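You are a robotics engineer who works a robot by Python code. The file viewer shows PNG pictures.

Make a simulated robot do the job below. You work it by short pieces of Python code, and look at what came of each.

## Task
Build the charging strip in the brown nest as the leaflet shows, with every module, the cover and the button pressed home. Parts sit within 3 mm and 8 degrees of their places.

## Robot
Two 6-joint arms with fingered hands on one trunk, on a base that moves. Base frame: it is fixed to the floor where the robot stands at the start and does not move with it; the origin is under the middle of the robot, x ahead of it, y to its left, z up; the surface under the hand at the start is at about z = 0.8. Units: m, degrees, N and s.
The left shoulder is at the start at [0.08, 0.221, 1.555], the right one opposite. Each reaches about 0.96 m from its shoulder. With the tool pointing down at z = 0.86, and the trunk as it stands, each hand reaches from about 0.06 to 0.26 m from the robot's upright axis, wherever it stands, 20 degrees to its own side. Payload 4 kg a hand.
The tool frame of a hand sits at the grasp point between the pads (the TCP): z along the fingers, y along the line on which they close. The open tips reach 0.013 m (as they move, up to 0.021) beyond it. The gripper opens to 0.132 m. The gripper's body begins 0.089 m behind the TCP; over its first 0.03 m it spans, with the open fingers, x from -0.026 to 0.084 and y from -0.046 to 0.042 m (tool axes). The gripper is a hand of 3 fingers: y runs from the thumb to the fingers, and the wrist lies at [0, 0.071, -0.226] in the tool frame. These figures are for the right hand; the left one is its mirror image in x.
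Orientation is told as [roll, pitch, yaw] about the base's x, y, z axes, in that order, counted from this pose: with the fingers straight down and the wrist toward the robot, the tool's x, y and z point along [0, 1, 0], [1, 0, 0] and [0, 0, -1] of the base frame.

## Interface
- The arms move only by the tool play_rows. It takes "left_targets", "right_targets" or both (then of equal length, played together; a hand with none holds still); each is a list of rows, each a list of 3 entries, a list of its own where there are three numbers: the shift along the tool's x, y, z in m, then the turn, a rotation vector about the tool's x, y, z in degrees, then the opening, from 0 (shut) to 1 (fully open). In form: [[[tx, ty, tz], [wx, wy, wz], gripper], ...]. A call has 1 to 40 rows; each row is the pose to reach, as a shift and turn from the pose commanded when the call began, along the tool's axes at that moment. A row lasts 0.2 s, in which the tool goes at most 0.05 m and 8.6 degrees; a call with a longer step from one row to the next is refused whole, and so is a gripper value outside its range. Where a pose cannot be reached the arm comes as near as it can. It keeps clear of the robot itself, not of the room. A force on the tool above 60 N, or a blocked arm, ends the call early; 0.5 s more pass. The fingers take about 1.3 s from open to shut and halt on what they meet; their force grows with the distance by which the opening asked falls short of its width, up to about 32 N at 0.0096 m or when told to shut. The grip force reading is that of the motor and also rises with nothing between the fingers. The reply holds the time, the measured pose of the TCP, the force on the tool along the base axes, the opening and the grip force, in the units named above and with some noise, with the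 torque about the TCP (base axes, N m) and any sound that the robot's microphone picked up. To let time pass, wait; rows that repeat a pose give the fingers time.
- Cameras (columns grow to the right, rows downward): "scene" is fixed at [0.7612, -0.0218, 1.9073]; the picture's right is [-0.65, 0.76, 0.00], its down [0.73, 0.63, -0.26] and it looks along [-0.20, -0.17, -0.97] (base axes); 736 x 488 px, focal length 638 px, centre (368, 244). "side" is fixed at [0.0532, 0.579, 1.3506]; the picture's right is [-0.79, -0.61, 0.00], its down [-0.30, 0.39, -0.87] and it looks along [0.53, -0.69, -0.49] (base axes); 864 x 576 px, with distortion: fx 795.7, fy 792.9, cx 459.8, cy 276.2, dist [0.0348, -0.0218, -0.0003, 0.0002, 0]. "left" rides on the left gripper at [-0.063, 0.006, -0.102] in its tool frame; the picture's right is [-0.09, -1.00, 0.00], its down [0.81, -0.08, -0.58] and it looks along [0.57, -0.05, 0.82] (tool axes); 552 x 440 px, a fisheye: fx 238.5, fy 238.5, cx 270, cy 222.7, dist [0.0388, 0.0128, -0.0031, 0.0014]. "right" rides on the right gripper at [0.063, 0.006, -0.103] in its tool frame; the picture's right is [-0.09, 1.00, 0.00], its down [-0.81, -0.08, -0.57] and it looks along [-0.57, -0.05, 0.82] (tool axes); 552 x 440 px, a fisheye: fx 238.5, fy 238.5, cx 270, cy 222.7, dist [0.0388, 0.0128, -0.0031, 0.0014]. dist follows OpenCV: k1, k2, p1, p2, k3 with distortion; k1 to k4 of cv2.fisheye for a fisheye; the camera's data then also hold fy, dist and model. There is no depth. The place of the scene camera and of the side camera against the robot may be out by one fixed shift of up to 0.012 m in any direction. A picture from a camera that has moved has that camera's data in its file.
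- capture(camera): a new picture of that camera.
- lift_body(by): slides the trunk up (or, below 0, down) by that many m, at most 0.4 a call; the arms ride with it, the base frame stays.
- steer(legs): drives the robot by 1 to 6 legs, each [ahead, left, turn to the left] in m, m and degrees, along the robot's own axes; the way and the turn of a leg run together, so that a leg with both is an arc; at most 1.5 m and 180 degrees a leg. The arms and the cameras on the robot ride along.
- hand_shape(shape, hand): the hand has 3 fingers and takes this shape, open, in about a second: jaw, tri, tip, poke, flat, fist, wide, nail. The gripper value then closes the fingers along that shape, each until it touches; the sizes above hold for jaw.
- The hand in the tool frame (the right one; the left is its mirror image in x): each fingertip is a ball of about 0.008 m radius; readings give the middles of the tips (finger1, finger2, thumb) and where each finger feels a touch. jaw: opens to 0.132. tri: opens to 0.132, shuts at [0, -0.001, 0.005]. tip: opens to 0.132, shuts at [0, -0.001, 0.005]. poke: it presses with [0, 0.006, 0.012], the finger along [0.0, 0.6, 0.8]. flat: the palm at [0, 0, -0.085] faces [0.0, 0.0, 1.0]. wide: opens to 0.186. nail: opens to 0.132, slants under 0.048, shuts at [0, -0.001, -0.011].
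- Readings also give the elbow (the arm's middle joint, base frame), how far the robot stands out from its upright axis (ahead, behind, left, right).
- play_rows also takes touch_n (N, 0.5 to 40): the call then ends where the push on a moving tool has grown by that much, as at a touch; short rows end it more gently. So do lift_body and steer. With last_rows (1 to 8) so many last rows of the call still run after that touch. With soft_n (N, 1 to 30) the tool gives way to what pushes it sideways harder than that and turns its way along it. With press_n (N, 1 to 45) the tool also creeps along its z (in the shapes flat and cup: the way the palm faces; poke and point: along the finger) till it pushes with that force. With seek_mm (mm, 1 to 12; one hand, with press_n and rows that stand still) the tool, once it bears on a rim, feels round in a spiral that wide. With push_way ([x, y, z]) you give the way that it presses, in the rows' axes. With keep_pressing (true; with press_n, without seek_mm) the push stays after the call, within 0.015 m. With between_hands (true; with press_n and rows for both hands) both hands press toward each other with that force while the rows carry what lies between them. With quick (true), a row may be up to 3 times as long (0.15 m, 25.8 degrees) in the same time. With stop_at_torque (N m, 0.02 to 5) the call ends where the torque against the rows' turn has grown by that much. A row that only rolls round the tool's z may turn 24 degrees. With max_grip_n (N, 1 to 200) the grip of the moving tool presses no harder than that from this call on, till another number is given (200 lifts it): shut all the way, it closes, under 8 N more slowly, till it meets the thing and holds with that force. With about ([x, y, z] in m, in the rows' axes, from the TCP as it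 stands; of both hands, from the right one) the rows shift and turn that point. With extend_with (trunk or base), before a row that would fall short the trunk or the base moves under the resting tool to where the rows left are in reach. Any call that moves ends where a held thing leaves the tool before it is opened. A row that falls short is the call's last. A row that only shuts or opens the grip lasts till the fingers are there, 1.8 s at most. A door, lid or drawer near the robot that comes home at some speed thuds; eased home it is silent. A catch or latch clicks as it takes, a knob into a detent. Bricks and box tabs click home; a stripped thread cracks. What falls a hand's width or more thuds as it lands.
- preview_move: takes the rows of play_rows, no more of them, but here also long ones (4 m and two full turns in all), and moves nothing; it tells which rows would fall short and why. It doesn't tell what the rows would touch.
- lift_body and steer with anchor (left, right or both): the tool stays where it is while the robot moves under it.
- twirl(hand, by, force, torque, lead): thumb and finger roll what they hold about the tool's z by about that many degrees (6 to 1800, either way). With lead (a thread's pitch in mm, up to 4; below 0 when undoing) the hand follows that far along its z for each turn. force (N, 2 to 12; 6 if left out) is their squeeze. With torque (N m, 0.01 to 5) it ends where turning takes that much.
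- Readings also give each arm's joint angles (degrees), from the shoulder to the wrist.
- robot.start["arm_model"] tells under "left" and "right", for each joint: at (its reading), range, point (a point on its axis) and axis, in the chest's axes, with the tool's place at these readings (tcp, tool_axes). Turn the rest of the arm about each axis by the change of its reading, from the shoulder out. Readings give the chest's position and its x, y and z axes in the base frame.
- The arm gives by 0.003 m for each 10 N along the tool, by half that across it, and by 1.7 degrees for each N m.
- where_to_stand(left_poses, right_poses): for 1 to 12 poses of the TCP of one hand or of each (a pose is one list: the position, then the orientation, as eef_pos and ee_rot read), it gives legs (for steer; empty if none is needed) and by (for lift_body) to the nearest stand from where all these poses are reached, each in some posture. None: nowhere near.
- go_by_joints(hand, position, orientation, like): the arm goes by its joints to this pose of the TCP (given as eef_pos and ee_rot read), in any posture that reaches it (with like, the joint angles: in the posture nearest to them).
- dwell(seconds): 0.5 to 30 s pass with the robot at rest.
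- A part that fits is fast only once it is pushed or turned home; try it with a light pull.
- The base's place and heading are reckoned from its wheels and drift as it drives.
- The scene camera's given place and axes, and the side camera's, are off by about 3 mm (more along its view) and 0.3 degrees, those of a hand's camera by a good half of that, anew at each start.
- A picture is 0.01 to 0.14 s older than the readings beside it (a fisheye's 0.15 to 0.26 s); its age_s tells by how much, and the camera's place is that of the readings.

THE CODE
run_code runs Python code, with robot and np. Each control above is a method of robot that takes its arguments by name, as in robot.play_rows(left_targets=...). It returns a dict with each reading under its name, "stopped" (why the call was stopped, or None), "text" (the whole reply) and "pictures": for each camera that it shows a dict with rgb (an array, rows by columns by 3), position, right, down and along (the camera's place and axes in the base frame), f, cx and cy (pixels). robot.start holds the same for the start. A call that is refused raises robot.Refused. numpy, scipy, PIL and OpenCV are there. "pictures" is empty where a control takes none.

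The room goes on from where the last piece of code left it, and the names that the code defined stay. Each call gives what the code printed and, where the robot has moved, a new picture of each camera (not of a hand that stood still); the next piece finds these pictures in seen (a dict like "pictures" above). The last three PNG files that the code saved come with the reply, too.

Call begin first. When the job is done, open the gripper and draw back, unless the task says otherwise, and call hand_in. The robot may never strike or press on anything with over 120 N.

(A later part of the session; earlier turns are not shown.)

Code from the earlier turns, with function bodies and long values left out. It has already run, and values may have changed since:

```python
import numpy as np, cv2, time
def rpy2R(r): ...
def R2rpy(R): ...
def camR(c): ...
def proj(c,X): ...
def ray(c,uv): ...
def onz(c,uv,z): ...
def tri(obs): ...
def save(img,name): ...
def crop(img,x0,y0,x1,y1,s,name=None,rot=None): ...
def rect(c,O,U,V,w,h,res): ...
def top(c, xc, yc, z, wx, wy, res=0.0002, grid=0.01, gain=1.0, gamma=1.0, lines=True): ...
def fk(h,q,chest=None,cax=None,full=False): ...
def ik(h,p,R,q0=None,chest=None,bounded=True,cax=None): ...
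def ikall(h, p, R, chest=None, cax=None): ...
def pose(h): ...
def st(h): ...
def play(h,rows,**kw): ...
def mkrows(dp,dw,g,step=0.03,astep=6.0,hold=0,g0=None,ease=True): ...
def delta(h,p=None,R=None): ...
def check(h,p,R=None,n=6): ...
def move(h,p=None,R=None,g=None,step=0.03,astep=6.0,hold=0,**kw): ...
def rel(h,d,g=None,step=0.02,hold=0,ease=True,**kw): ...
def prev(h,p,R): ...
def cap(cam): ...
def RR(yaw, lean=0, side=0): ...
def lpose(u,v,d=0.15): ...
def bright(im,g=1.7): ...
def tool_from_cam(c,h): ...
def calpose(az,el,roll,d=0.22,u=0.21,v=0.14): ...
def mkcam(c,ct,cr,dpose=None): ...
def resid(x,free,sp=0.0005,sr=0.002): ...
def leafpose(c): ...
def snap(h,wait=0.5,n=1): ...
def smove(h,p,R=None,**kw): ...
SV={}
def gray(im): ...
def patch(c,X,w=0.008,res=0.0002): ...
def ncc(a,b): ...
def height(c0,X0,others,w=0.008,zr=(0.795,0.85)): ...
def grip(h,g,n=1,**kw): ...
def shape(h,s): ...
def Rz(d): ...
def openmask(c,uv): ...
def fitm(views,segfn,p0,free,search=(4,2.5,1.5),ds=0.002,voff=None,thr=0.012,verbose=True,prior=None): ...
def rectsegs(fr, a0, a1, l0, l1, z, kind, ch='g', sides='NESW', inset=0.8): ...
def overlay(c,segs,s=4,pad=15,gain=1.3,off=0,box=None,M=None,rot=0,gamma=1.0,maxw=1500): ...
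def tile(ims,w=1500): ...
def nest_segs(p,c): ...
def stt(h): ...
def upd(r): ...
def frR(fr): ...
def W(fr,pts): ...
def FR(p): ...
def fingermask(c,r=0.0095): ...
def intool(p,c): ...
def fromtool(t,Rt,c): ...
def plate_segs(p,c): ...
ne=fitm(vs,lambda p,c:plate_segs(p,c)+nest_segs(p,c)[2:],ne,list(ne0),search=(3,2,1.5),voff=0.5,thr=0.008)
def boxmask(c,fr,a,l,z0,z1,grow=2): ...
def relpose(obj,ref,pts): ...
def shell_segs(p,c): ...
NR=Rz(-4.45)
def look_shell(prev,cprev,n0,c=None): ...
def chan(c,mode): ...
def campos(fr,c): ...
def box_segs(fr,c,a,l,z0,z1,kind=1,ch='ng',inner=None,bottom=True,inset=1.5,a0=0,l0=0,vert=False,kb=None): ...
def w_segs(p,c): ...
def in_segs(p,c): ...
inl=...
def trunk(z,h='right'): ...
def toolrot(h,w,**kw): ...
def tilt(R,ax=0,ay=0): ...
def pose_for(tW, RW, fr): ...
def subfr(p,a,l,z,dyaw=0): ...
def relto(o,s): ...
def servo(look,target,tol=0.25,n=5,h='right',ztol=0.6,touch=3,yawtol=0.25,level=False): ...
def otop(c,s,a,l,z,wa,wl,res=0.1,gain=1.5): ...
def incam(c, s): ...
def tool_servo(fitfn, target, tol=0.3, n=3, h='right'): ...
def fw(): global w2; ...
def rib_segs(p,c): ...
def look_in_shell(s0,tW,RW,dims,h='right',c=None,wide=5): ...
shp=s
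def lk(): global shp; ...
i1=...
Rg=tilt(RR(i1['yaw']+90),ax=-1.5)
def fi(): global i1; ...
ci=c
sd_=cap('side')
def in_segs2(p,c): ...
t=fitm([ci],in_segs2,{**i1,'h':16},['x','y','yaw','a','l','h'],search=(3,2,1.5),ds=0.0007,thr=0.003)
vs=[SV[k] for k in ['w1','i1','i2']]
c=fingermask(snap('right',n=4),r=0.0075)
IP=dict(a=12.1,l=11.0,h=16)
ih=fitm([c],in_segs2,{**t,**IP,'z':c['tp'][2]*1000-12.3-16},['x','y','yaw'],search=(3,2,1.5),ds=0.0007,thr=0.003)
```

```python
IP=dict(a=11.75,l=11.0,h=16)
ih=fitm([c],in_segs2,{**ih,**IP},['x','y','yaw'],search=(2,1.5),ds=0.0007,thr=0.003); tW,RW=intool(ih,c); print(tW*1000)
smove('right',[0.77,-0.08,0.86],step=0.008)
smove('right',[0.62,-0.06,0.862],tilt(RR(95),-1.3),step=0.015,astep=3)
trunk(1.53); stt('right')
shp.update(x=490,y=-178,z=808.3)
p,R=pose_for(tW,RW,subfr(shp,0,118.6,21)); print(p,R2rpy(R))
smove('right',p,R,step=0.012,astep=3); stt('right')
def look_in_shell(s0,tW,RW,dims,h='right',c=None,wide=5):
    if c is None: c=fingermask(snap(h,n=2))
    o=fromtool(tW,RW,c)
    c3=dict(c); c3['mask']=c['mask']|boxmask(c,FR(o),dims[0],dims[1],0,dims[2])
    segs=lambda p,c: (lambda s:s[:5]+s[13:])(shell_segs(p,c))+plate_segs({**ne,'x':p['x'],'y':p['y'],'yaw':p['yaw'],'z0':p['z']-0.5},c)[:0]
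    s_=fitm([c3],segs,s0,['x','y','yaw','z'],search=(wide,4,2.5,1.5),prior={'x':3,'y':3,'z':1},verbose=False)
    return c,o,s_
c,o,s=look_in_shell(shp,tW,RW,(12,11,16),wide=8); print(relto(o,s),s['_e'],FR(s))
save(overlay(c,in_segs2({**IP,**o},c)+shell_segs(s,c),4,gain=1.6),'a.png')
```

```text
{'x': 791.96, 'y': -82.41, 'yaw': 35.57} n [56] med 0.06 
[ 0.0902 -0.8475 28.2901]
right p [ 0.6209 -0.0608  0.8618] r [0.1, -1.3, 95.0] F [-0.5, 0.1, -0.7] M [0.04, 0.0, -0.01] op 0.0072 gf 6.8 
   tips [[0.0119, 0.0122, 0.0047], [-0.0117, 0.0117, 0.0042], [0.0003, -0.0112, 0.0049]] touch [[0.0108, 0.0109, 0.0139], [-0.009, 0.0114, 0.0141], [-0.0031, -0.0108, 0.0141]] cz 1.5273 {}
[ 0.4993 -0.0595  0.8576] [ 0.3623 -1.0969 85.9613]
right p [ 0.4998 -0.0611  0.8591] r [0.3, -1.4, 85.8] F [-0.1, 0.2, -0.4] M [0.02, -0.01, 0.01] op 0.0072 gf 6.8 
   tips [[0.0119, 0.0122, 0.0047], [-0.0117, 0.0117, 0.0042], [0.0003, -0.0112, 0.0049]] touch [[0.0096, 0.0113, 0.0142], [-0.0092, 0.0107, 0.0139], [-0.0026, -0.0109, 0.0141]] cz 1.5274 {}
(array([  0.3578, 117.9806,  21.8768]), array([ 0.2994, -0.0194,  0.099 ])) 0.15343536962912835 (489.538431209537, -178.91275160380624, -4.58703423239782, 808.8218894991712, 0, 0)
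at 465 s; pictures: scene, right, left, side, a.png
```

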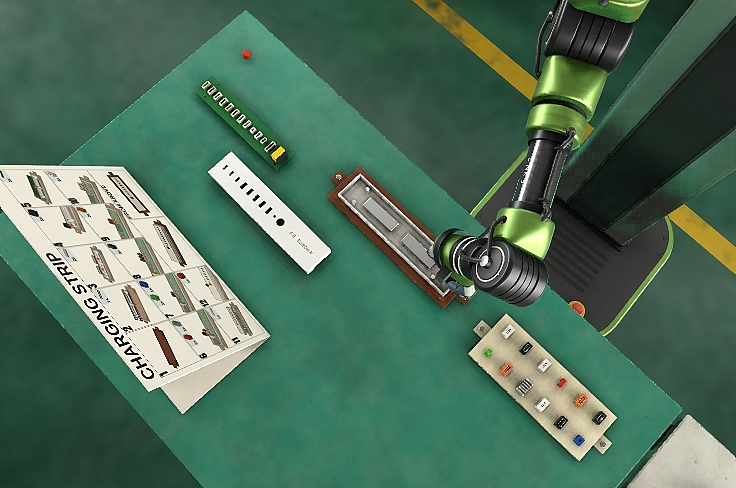

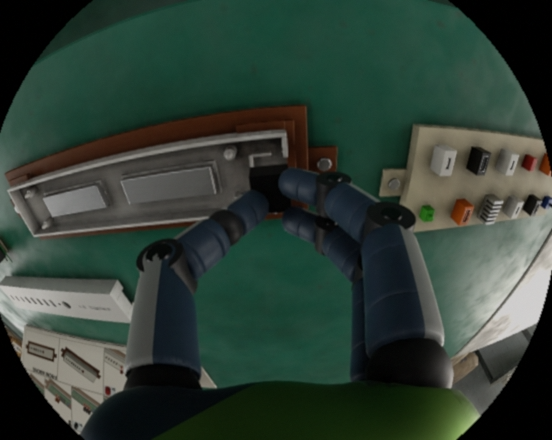

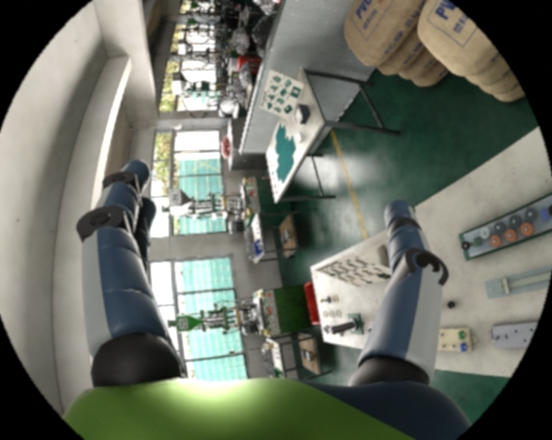

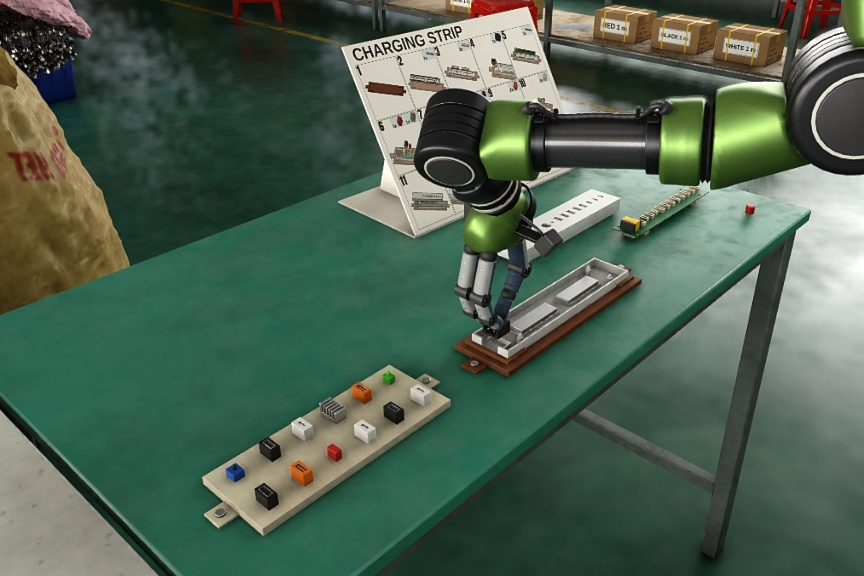

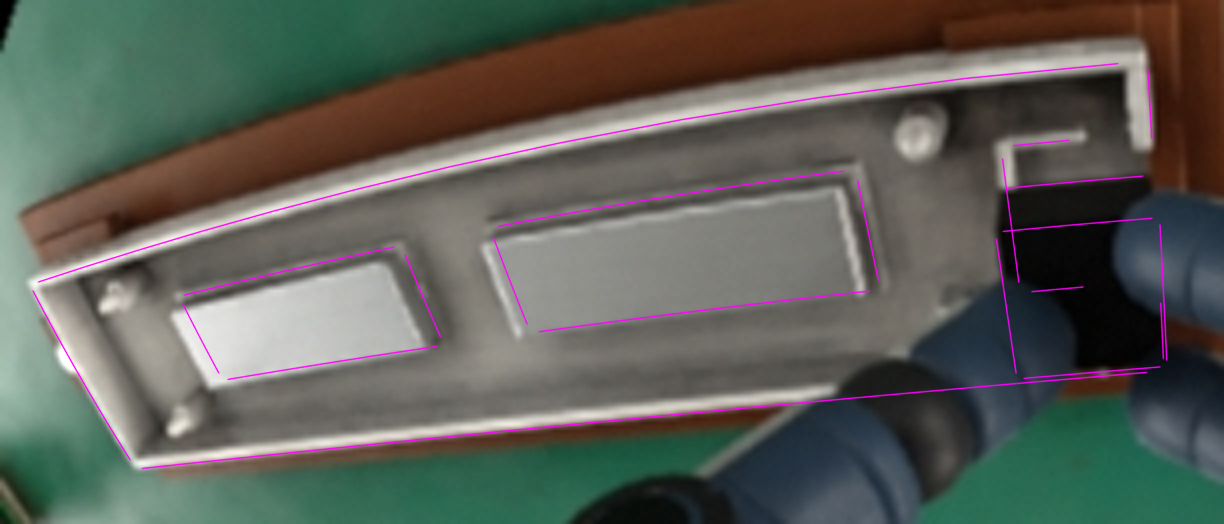

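```python
shp=s
def lk():
    global shp
    c,o,s=look_in_shell(shp,tW,RW,(12,11,16)); shp=s; return c,o,s
c,o,s=servo(lk,(-0.4,119.0,15.3),n=4,tol=0.25,yawtol=0.6)
rel('right',NR@[0,0,-0.0055],step=0.0007,ease=False,touch_n=2.0); upd(robot.dwell(seconds=0.5)); stt('right')
c,o,s=lk(); print(relto(o,s))
save(overlay(c,in_segs2({**IP,**o},c)+shell_segs(s,c),8,gain=1.8,box=(200,110,350,230)),'a.png')
```

```text
rel [  0.29 117.86  21.84] rot [ 0.29 -0.01  0.11] n 243 0.17 tp [ 0.4996 -0.0613  0.859 ]
  rel [ -0.49 119.12  14.95] rot [0.19 0.09 0.1 ] n 235 0.17 tp [ 0.4981 -0.0585  0.8519]
STOPPED: stopped in row 8 (right hand): the force on the tool changed by as much as was asked; the commanded pose now lies on the row's line, as far along as the tool got
right p [ 0.4981 -0.0588  0.8458] r [0.1, -1.3, 85.8] F [1.6, 0.47, -0.36] M [-0.02, -0.05, -0.01] op 0.0069 gf 6.9 
   tips [[0.0119, 0.0122, 0.0047], [-0.0117, 0.0117, 0.0042], [0.0003, -0.0112, 0.0049]] touch [[0.0114, 0.0112, 0.014], [-0.0089, 0.0112, 0.0137], [-0.0023, -0.0116, 0.0136]] cz 1.5274 {}
(array([ -0.6065, 119.3521,   9.4983]), array([ 0.221 , -0.1055,  0.0591]))
at 472 s; pictures: scene, right, side, a.png
```

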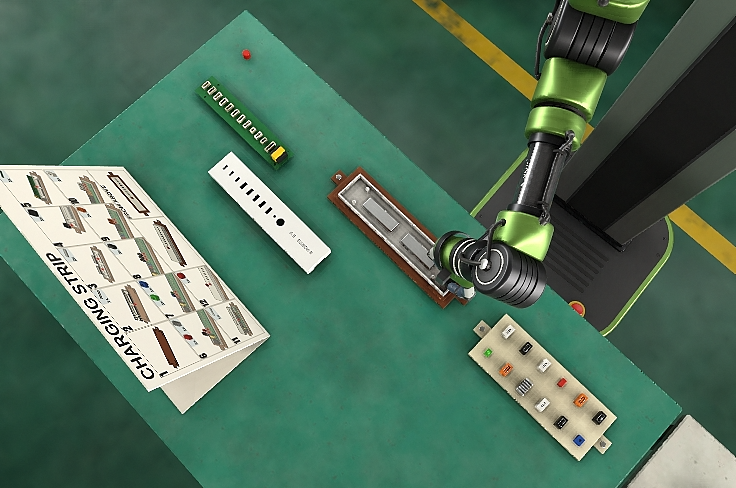

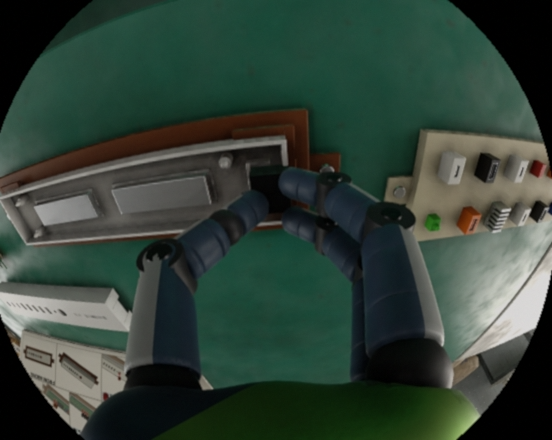

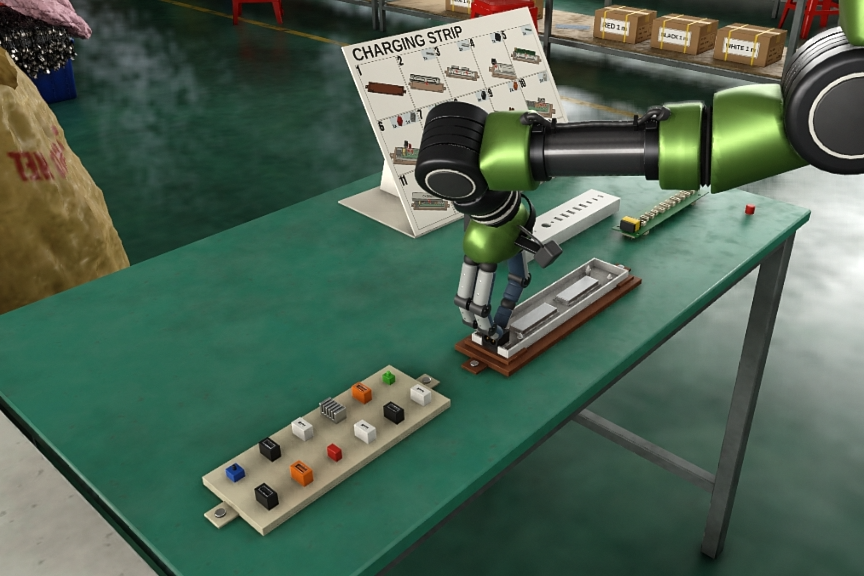

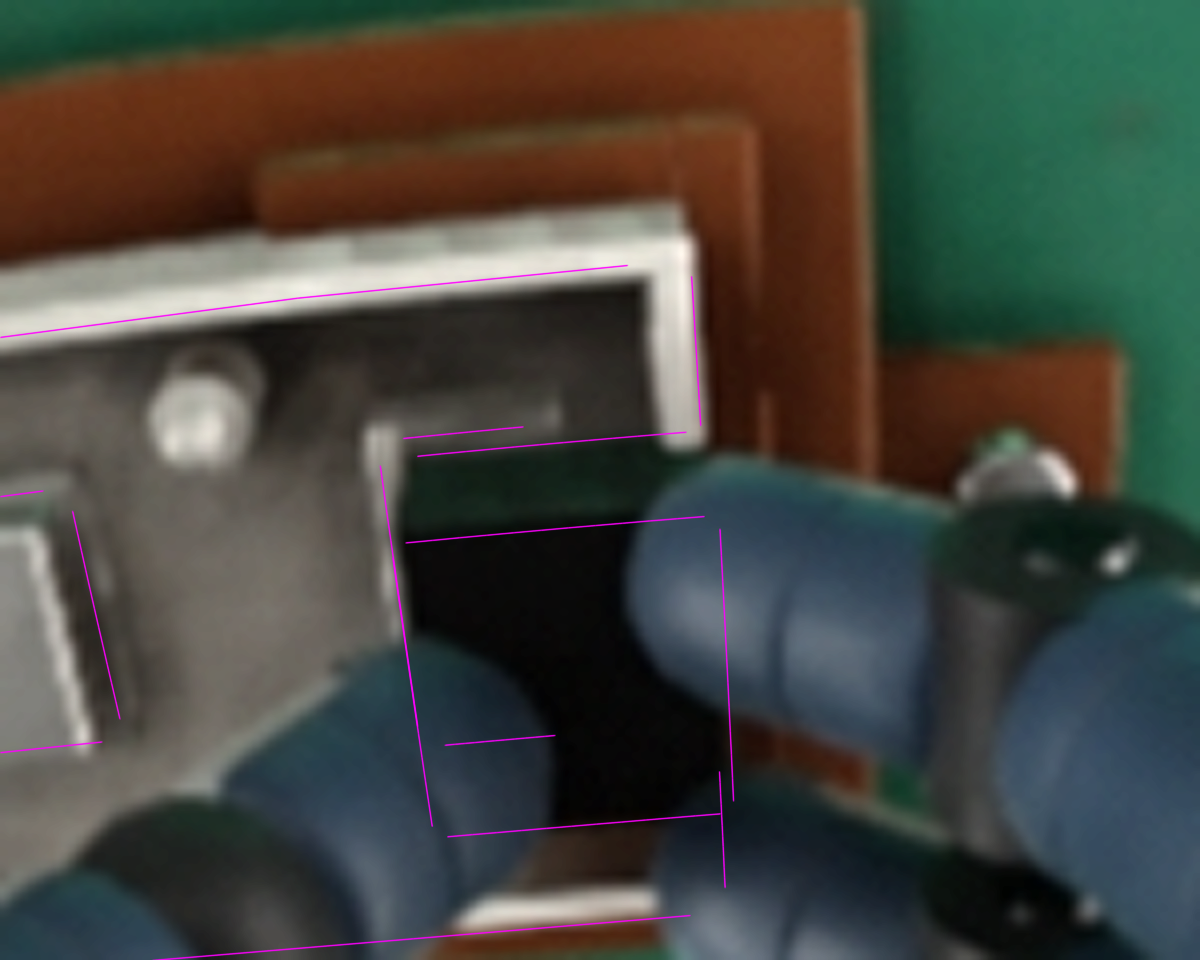

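```python
rel('right',NR@[0.0005,-0.0004,0],hold=1); c,o,s=lk(); print(relto(o,s)); upd(robot.dwell(seconds=0.5)); stt('right')
rel('right',NR@[0,0,-0.009],step=0.0007,ease=False,touch_n=2.5); upd(robot.dwell(seconds=0.5)); stt('right')
c,o,s=lk(); print(relto(o,s))
save(overlay(c,in_segs2({**IP,**o},c)+shell_segs(s,c),6,gain=1.8,box=(200,110,350,230)),'a.png')
```

```text
(array([ -0.625 , 119.3463,   9.5697]), array([ 0.2209, -0.1055,  0.0593]))
right p [ 0.4981 -0.0588  0.8458] r [0.1, -1.3, 85.8] F [1.5, 0.63, -0.71] M [-0.01, -0.06, -0.02] op 0.0069 gf 7.7 
   tips [[0.0119, 0.0122, 0.0047], [-0.0117, 0.0117, 0.0042], [0.0003, -0.0112, 0.0049]] touch [[0.0111, 0.0113, 0.0136], [-0.009, 0.0111, 0.0143], [-0.003, -0.0108, 0.0138]] cz 1.5274 {}
STOPPED: stopped in row 7 (right hand): the force on the tool changed by as much as was asked; the commanded pose now lies on the row's line, as far along as the tool got
right p [ 0.4991 -0.0582  0.8445] r [0.3, -1.2, 85.8] F [0.47, -0.18, -0.11] M [-0.02, -0.03, 0.0] op 0.0068 gf 7.4 
   tips [[0.0119, 0.0122, 0.0047], [-0.0117, 0.0117, 0.0042], [0.0003, -0.0112, 0.0049]] touch [[0.0112, 0.0113, 0.0139], [-0.009, 0.0118, 0.0138], [-0.002, -0.0105, 0.0142]] cz 1.5274 {}
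(array([ -0.5117, 118.5575,   6.8125]), array([0.1814, 0.0235, 0.0456]))
at 476 s; pictures: scene, side, a.png
```

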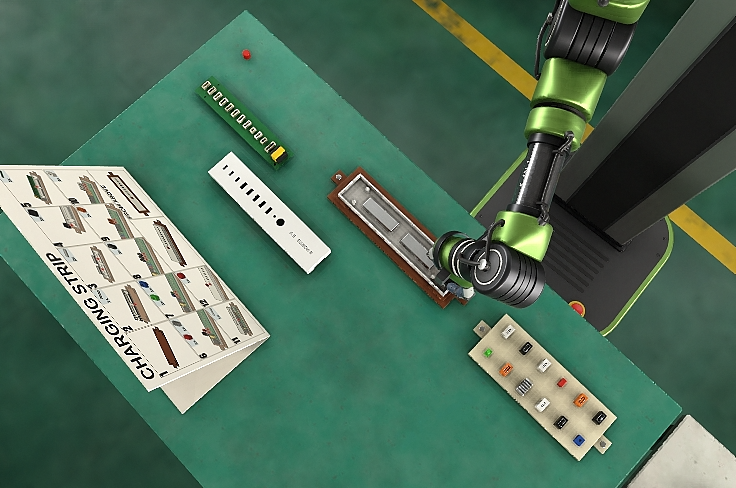

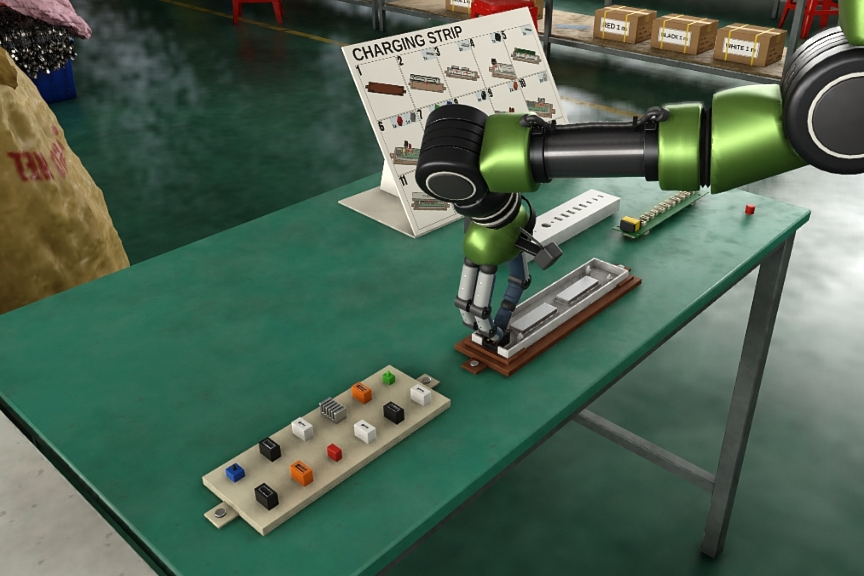

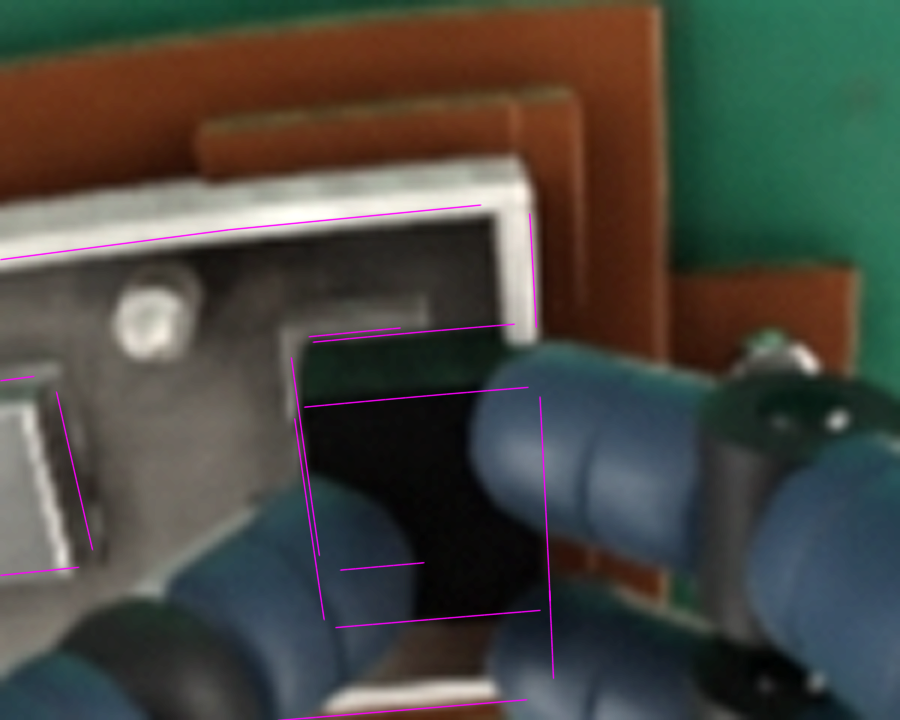

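```python
rel('right',NR@[0.0003,0.0006,0.0012],hold=1); c,o,s=lk(); print(relto(o,s))
rel('right',NR@[0,0,-0.009],step=0.0007,ease=False,touch_n=2.5); upd(robot.dwell(seconds=0.5)); stt('right')
c,o,s=lk(); print(relto(o,s))
save(overlay(c,in_segs2({**IP,**o},c)+shell_segs(s,c),6,gain=1.8,box=(200,110,350,230)),'a.png')
```

```text
(array([  0.3343, 119.5146,   8.6791]), array([0.2   , 0.0509, 0.1063]))
STOPPED: stopped in row 11 (right hand): the force on the tool changed by as much as was asked; the commanded pose now lies on the row's line, as far along as the tool got
right p [ 0.4999 -0.0574  0.8418] r [0.3, -1.3, 86.0] F [0.0, 0.01, -0.08] M [0.01, -0.01, -0.03] op 0.0065 gf 7.1 
   tips [[0.0119, 0.0122, 0.0047], [-0.0117, 0.0117, 0.0042], [0.0003, -0.0112, 0.0049]] touch [[0.0102, 0.0102, 0.0136], [-0.0096, 0.0089, 0.0134], [-0.0017, -0.0103, 0.0143]] cz 1.5274 {}
(array([  0.1477, 119.7416,   4.7243]), array([ 0.2289, -0.013 ,  0.1273]))
at 482 s; pictures: scene, side, a.png
```

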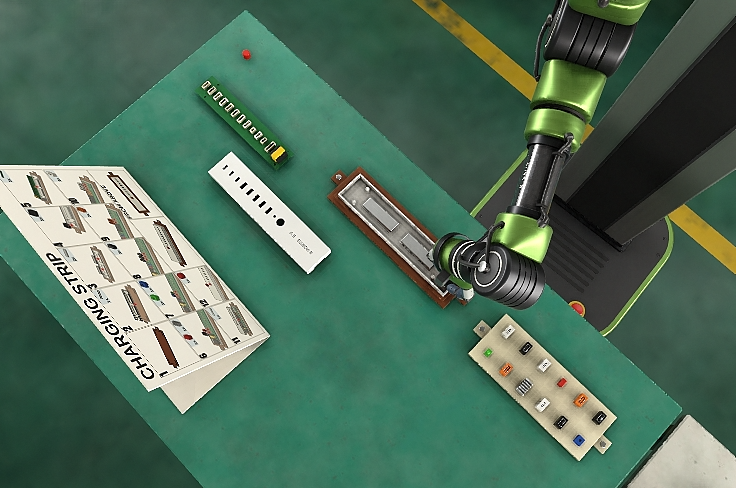

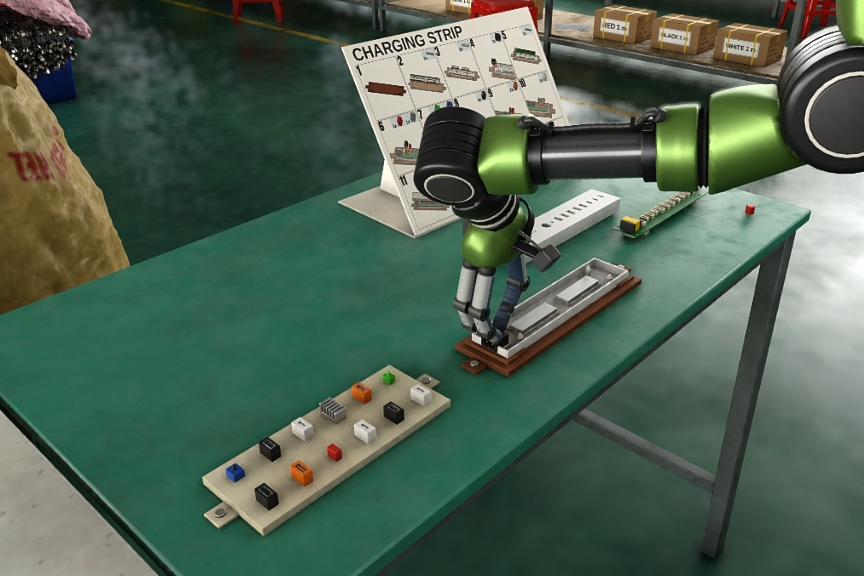

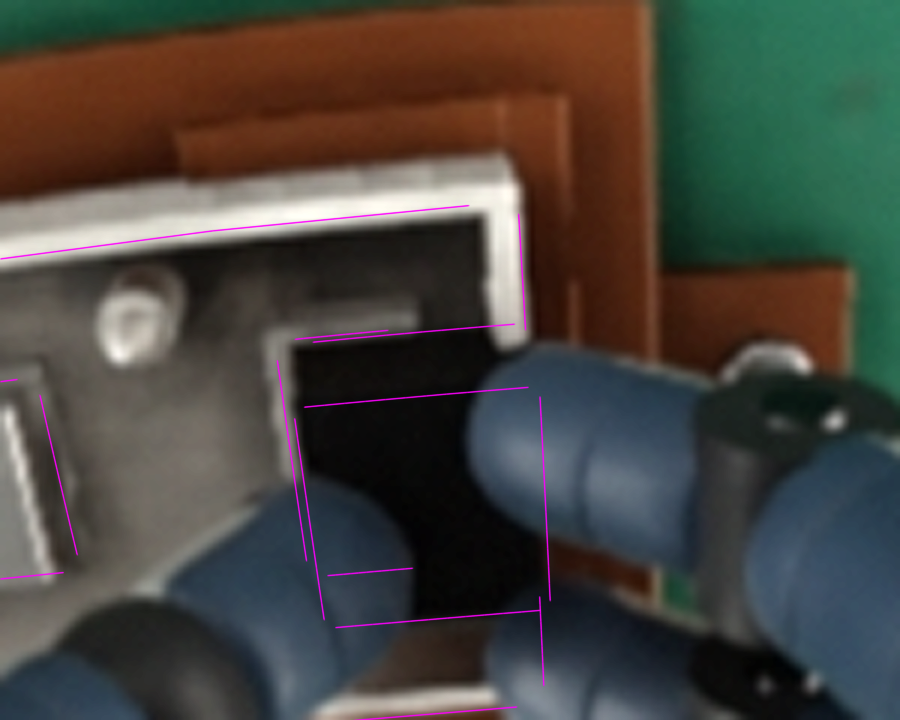

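```python
rel('right',NR@[0,-0.0013,0.0003],hold=1); c,o,s=lk(); print(relto(o,s)); upd(robot.dwell(seconds=0.5)); stt('right')
rel('right',NR@[0,0,-0.007],step=0.0007,ease=False,touch_n=3); upd(robot.dwell(seconds=0.5)); stt('right')
c,o,s=lk(); print(relto(o,s))
save(overlay(c,in_segs2({**IP,**o},c)+shell_segs(s,c),6,gain=1.8,box=(200,110,350,230)),'a.png')
```

```text
(array([ -0.2041, 118.717 ,   4.7423]), array([ 0.3022, -0.0435,  0.1083]))
right p [ 0.4989 -0.0593  0.8423] r [0.3, -1.3, 85.9] F [0.29, 0.33, -0.36] M [-0.01, -0.01, -0.03] op 0.0065 gf 7.2 
   tips [[0.0119, 0.0122, 0.0047], [-0.0117, 0.0117, 0.0042], [0.0003, -0.0112, 0.0049]] touch [[0.0097, 0.0112, 0.0146], [-0.0088, 0.01, 0.0138], [-0.0017, -0.0105, 0.0142]] cz 1.5274 {}
>> heard: snap
STOPPED: stopped in row 7 (right hand): the force on the tool changed by as much as was asked; the commanded pose now lies on the row's line, as far along as the tool got
right p [ 0.4991 -0.0586  0.8402] r [0.3, -1.2, 85.9] F [-0.25, -0.06, 1.78] M [-0.01, -0.02, 0.04] op 0.0065 gf 6.9 
   tips [[0.0119, 0.0122, 0.0047], [-0.0117, 0.0117, 0.0042], [0.0003, -0.0112, 0.0049]] touch [[0.0098, 0.0116, 0.014], [-0.0088, 0.011, 0.0138], [-0.0027, -0.0111, 0.014]] cz 1.5274 {}
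(array([ -0.2727, 119.0718,   2.7851]), array([ 0.2533, -0.0223,  0.1147]))
at 486 s; pictures: scene, side, a.png
```

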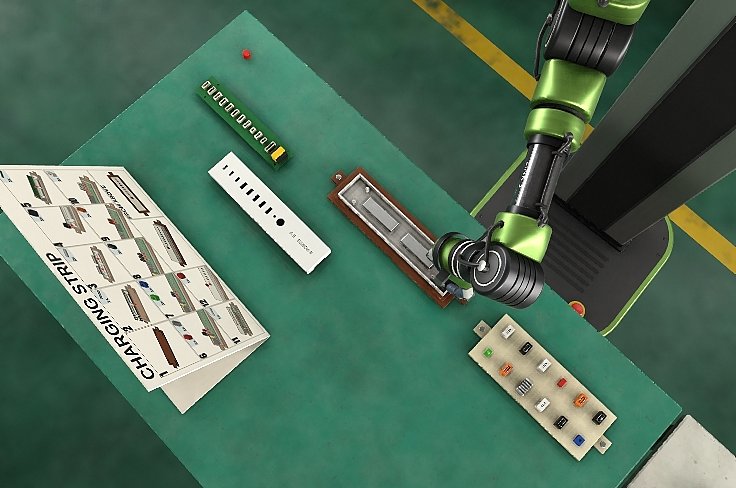

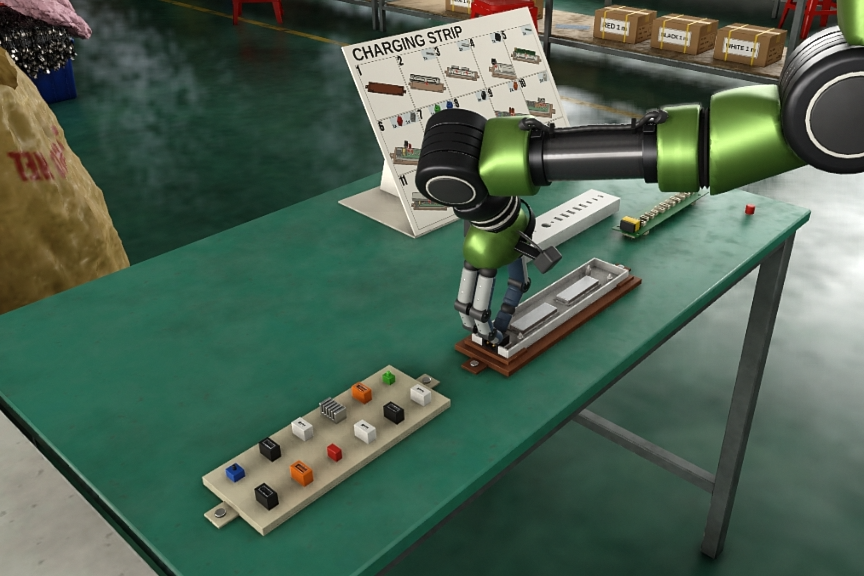

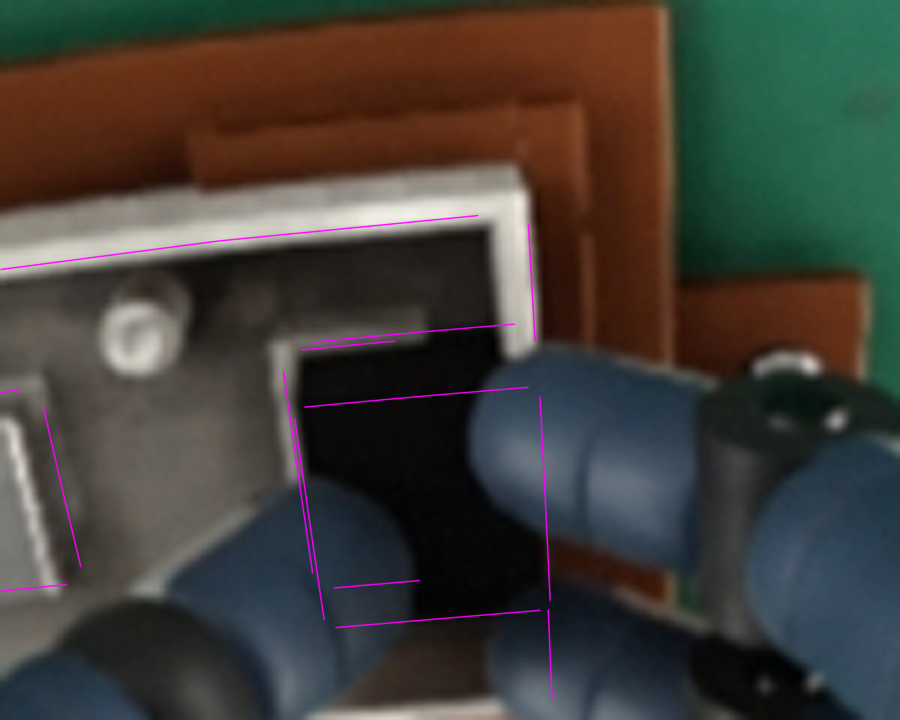

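```python
rel('right',[0,0,-0.003],step=0.0005,ease=False,touch_n=6); stt('right')
rel('right',[0,0,0.0008],hold=1)
grip('right',0.14,1); upd(robot.dwell(seconds=0.5)); stt('right')
rel('right',[0,0,0.02],step=0.004)
grip('right',1.0)
rel('right',NR@[0.03,-0.03,0])
c=fingermask(snap('right',n=3)); s=fitm([c],lambda p,c:shell_segs(p,c)[:5],shp,['x','y','yaw','z'],search=(5,2.5,1.5)); shp=s
ii=fitm([c],in_segs2,{**IP,**dict(zip(['x','y','yaw','z'],subfr(s,0,118.8,2.4)))},['x','y','yaw'],search=(2,1.5),ds=0.0007,thr=0.003); print(relto(ii,s))
sd_=cap('side')
save(tile([overlay(c,in_segs2(ii,c),6,pad=40,gain=1.6),bright(crop(sd_['rgb'],460,310,540,375,9),1.3)]),'a.png')
```

```text
STOPPED: stopped in row 7 (right hand): the force on the tool changed by as much as was asked; the commanded pose now lies on the row's line, as far along as the tool got
right p [ 0.4992 -0.0588  0.8401] r [0.4, -1.4, 85.7] F [-0.1, 0.0, 3.2] M [0.03, -0.04, -0.01] op 0.007 gf 7.3 
   tips [[0.0119, 0.0122, 0.0047], [-0.0117, 0.0117, 0.0042], [0.0003, -0.0112, 0.0049]] touch [[0.01, 0.0111, 0.014], [-0.0095, 0.0111, 0.0141], [-0.0008, -0.011, 0.0144]] cz 1.5274 {}
right p [ 0.4985 -0.0601  0.8401] r [0.2, -1.4, 85.9] F [-0.14, -0.15, 0.5] M [0.0, 0.01, -0.02] op 0.0188 gf 0.0 
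   tips [[0.0116, 0.0172, 0.0053], [-0.0122, 0.0165, 0.0056], [-0.0008, -0.0187, 0.0037]] touch None cz 1.5258 {}
{'x': 488.62, 'y': -176.84, 'yaw': -4.56, 'z': 808.8} n [262] med 0.16 
{'x': 498.34, 'y': -58.67, 'yaw': -3.78} n [132] med 0.52 
(array([  0.2907, 118.5764,   2.4   ]), array([0.    , 0.    , 0.7763]))
at 496 s; pictures: scene, right, side, a.png
```

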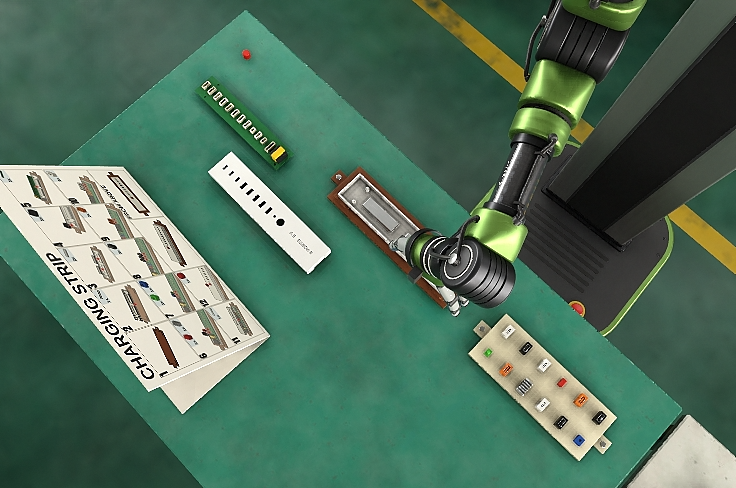

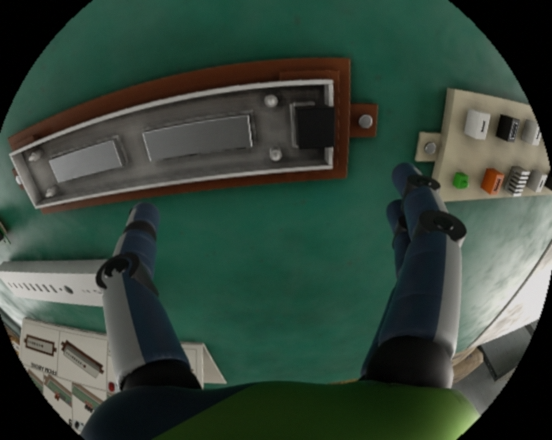

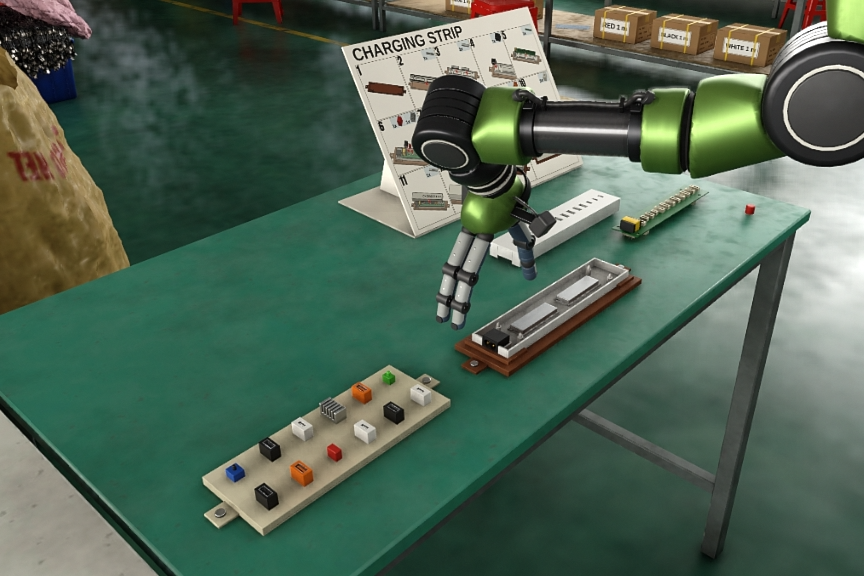

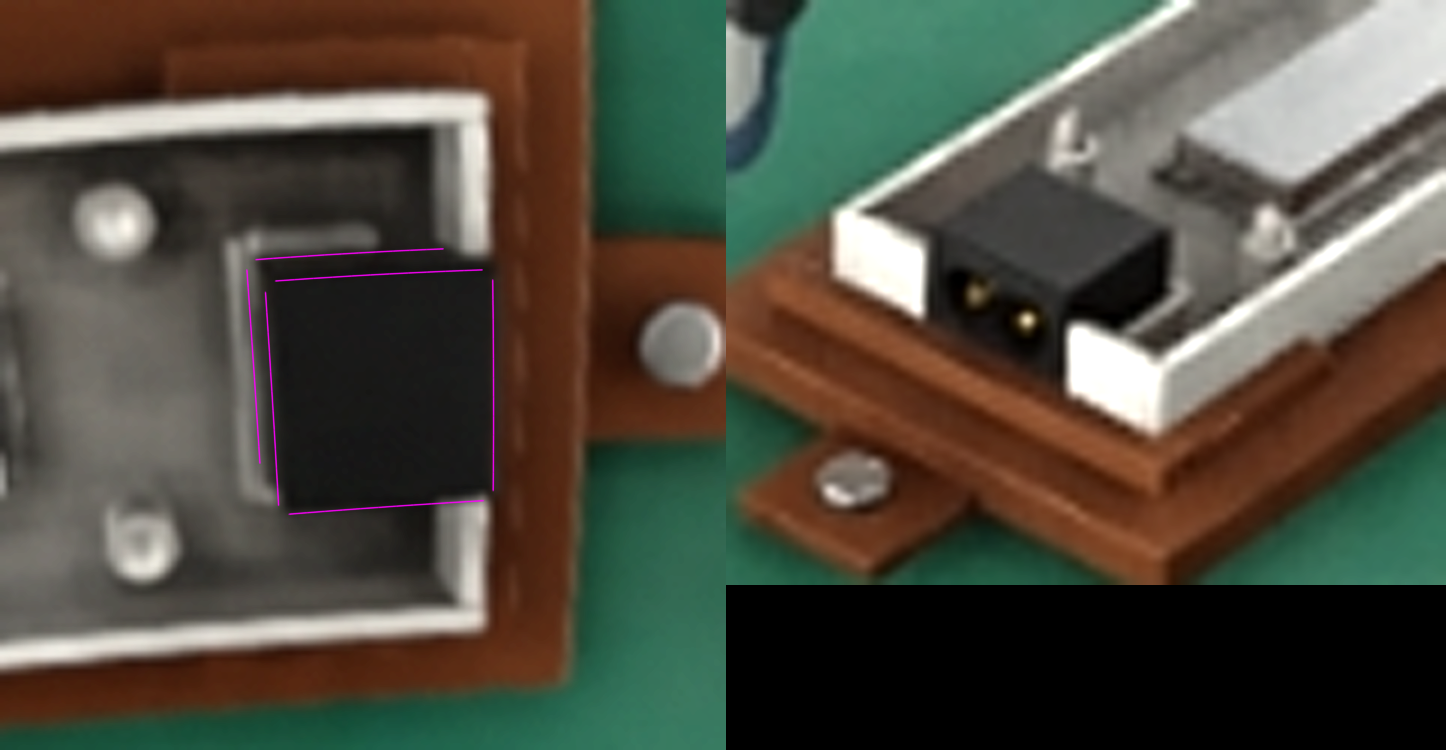

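```python
BD=dict(bw=22.7,bl0=-124,bl1=104,hs=6.0,sw=1.45,ow=4.0)
SL=[63.5,46.3,31,16,-0.8,-17.3,-33.8,-50.3,-66.8,-83.3,-99.8,-116.3]
SA=[9.3,4.0,5.0,3.0,6.3,6.3,6.3,6.3,6.3,6.3,6.3,6.3]
for i in range(12): BD['l%d'%i]=SL[i]; BD['a%d'%min(i,4)]=SA[i]
def circ(fr,a,l,z,r,kind,ch,n=8):
    t=np.linspace(0,2*np.pi,n+1); P_=W(fr,np.c_[a+r*np.cos(t),l+r*np.sin(t),np.full(n+1,z)])
    return [(P_[i],P_[i+1],kind,ch) for i in range(n)]
def sock_segs(p,c,which=range(12),outer=True):
    fr=FR(p); p={**BD,**p}; s=[]; cp=campos(fr,c)
    for i in which:
        l=p['l%d'%i]; a=p['a%d'%min(i,4)]
        s+=rectsegs(fr,-a,a,l-p['sw'],l+p['sw'],p['hs'],-1,(1,0,0),inset=0.6)
        if outer:
            A=a+p['ow']-p['sw']; vis=dict(E=cp[0]>A,W=cp[0]<-A,N=cp[1]>l+4,S=cp[1]<l-4)
            for sd in 'EWNS': s+=rectsegs(fr,-A,A,l-p['ow'],l+p['ow'],p['hs'],None if vis[sd] else 1,(1,0,0),sides=sd,inset=1.0)
    return s
BG=(0,0,-6.0)
def outline_segs(p,c):
    fr=FR(p); p={**BD,**p}
    return rectsegs(fr,-p['bw'],p['bw'],p['bl0'],p['bl1'],0,0,(0,2.0,-3.0),inset=2)
def hole_segs(p,c):
    fr=FR(p); p={**BD,**p}; s=[]
    for a in(17,-17):
        for l in (94,p.get('lh',-100)): s+=circ(fr,a,l,0,2.1,-1,(0,2,0))
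    return s
def board_segs(p,c): return sock_segs(p,c)+hole_segs(p,c)
bd0=dict(x=514.4,y=-532.7,yaw=-4.45,z=813,lh=-100,**BD)
vs=[SV[k] for k in ['b1','b2','b3','btn']]
save(tile([overlay(c,board_segs(bd0,c)+outline_segs(bd0,c),4,gain=1.5) for c in vs[:2]]),'a.png')
```

```text
at 496 s; pictures: a.png
```

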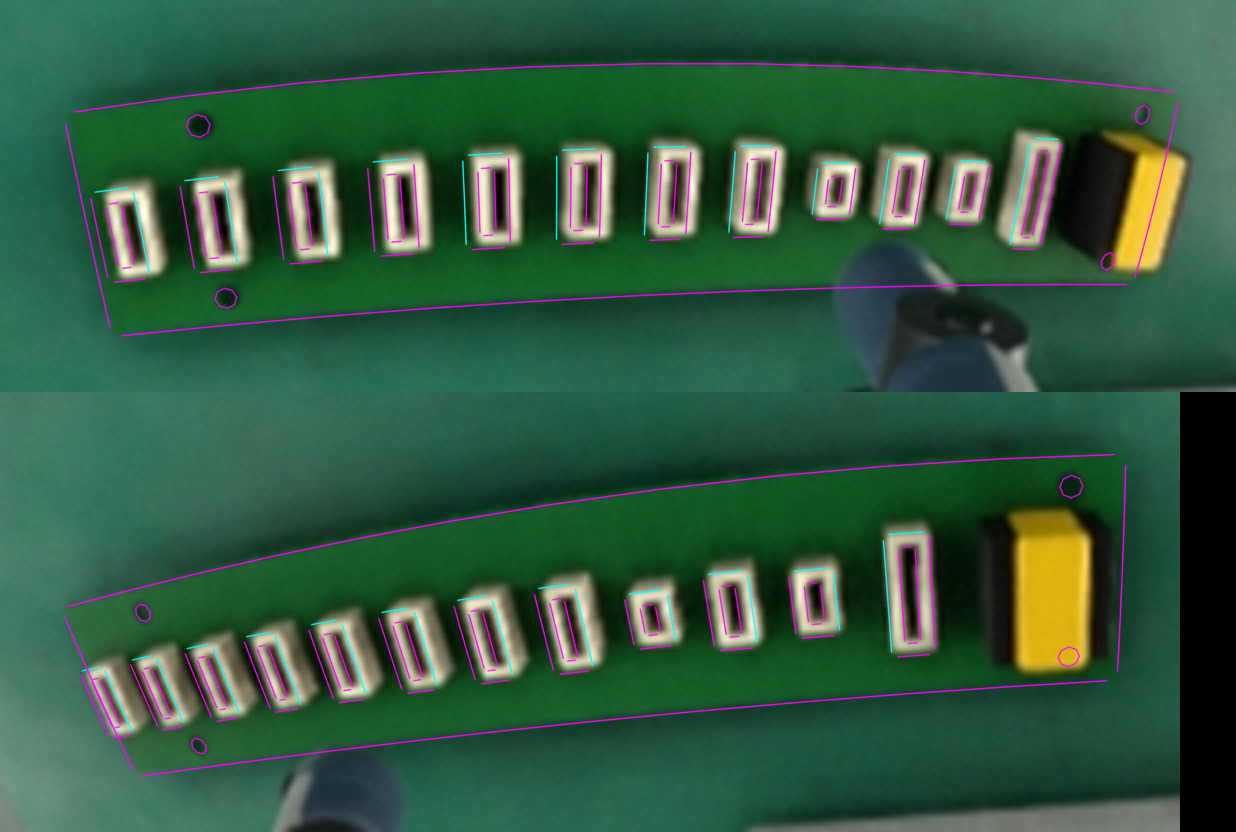

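```python
def hole_segs(p,c):
    fr=FR(p); p={**BD,**p}; s=[]; cp=campos(fr,c)
    for a in(17,-17):
        for l in (94,p.get('lh',-100)):
            hid=(l>0 and (a*(cp[0]-a)<-0.25*17*cp[2]*0.8 or cp[1]<40))
            s+=circ(fr,a,l,0,2.1,None if hid else -1,(0,2,0))
    return s
for i in range(4,12): bd0['l%d'%i]=-0.3-16.35*(i-4)
free=['x','y','yaw','z','lh','hs','sw','ow']+['l%d'%i for i in range(12)]+['a%d'%i for i in range(5)]
vs=[SV[k] for k in ['b1','b2','b3','btn','c1']]
bd=fitm(vs,board_segs,bd0,free,search=(2.5,2,1.5),voff=0.7,ds=0.0012)
def tr_segs(p,c):
    return box_segs(FR(p),c,p['ta_'],p['tl_'],0,p['th'],1,(1,0.5,-1.5),inner=1,bottom=False,l0=p['tc'])
ov=[incam(c,{**bd,**dict(zip('xyz',np.array([bd['x'],bd['y'],bd['z']])-bd['_off'][i]*1000))}) for i,c in enumerate(vs)]
z0=dict(x=0,y=0,yaw=0,z=0)
tr=fitm([ov[0],ov[1],ov[4]],tr_segs,dict(**z0,ta_=13,tl_=6.3,tc=87.5,th=15),['ta_','tl_','tc','th'],search=(3,2,1.5))
ol=fitm(ov[:3],outline_segs,dict(**z0,**BD),['bw','bl0','bl1'],search=(3,2,1.5))
save(tile([overlay(c,board_segs({**bd,**z0},c)+tr_segs(tr,c),5,gain=1.5) for c in ov[1:2]]+[otop(ov[1],z0,0,80,14,55,65,0.1)]),'a.png')
```

```text
{'x': 514.19, 'y': -532.96, 'yaw': -4.37, 'z': 812.73, 'lh': -100.18, 'hs': 5.65, 'sw': 1.44, 'ow': 4.05, 'l0': 64.02, 'l1': 47.05, 'l2': 32.02, 'l3': 16.99, 'l4': 0.95, 'l5': -15.57, 'l6': -32.11, 'l7': -48.63, 'l8': -65.2, 'l9': -81.66, 'l10': -98.19, 'l11': -114.66, 'a0': 8.95, 'a1': 3.91, 'a2': 4.96, 'a3': 2.98, 'a4': 5.94} n [444, 458, 422, 327, 408] med 0.11 [[-0.3, -0.8, 0.7], [0.1, -0.0, 0.0], [0.1, 1.2, 0.4], [-0.7, 0.5, -0.9], [0.3, -0.4, -0.5]]
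{'ta_': 12.36, 'tl_': 6.35, 'tc': 88.0, 'th': 15.22} n [20, 28, 19] med 0.14 
{'bw': 22.88, 'bl0': -124.11, 'bl1': 103.82} n [205, 203, 183] med 0.42
at 496 s; pictures: a.png
```

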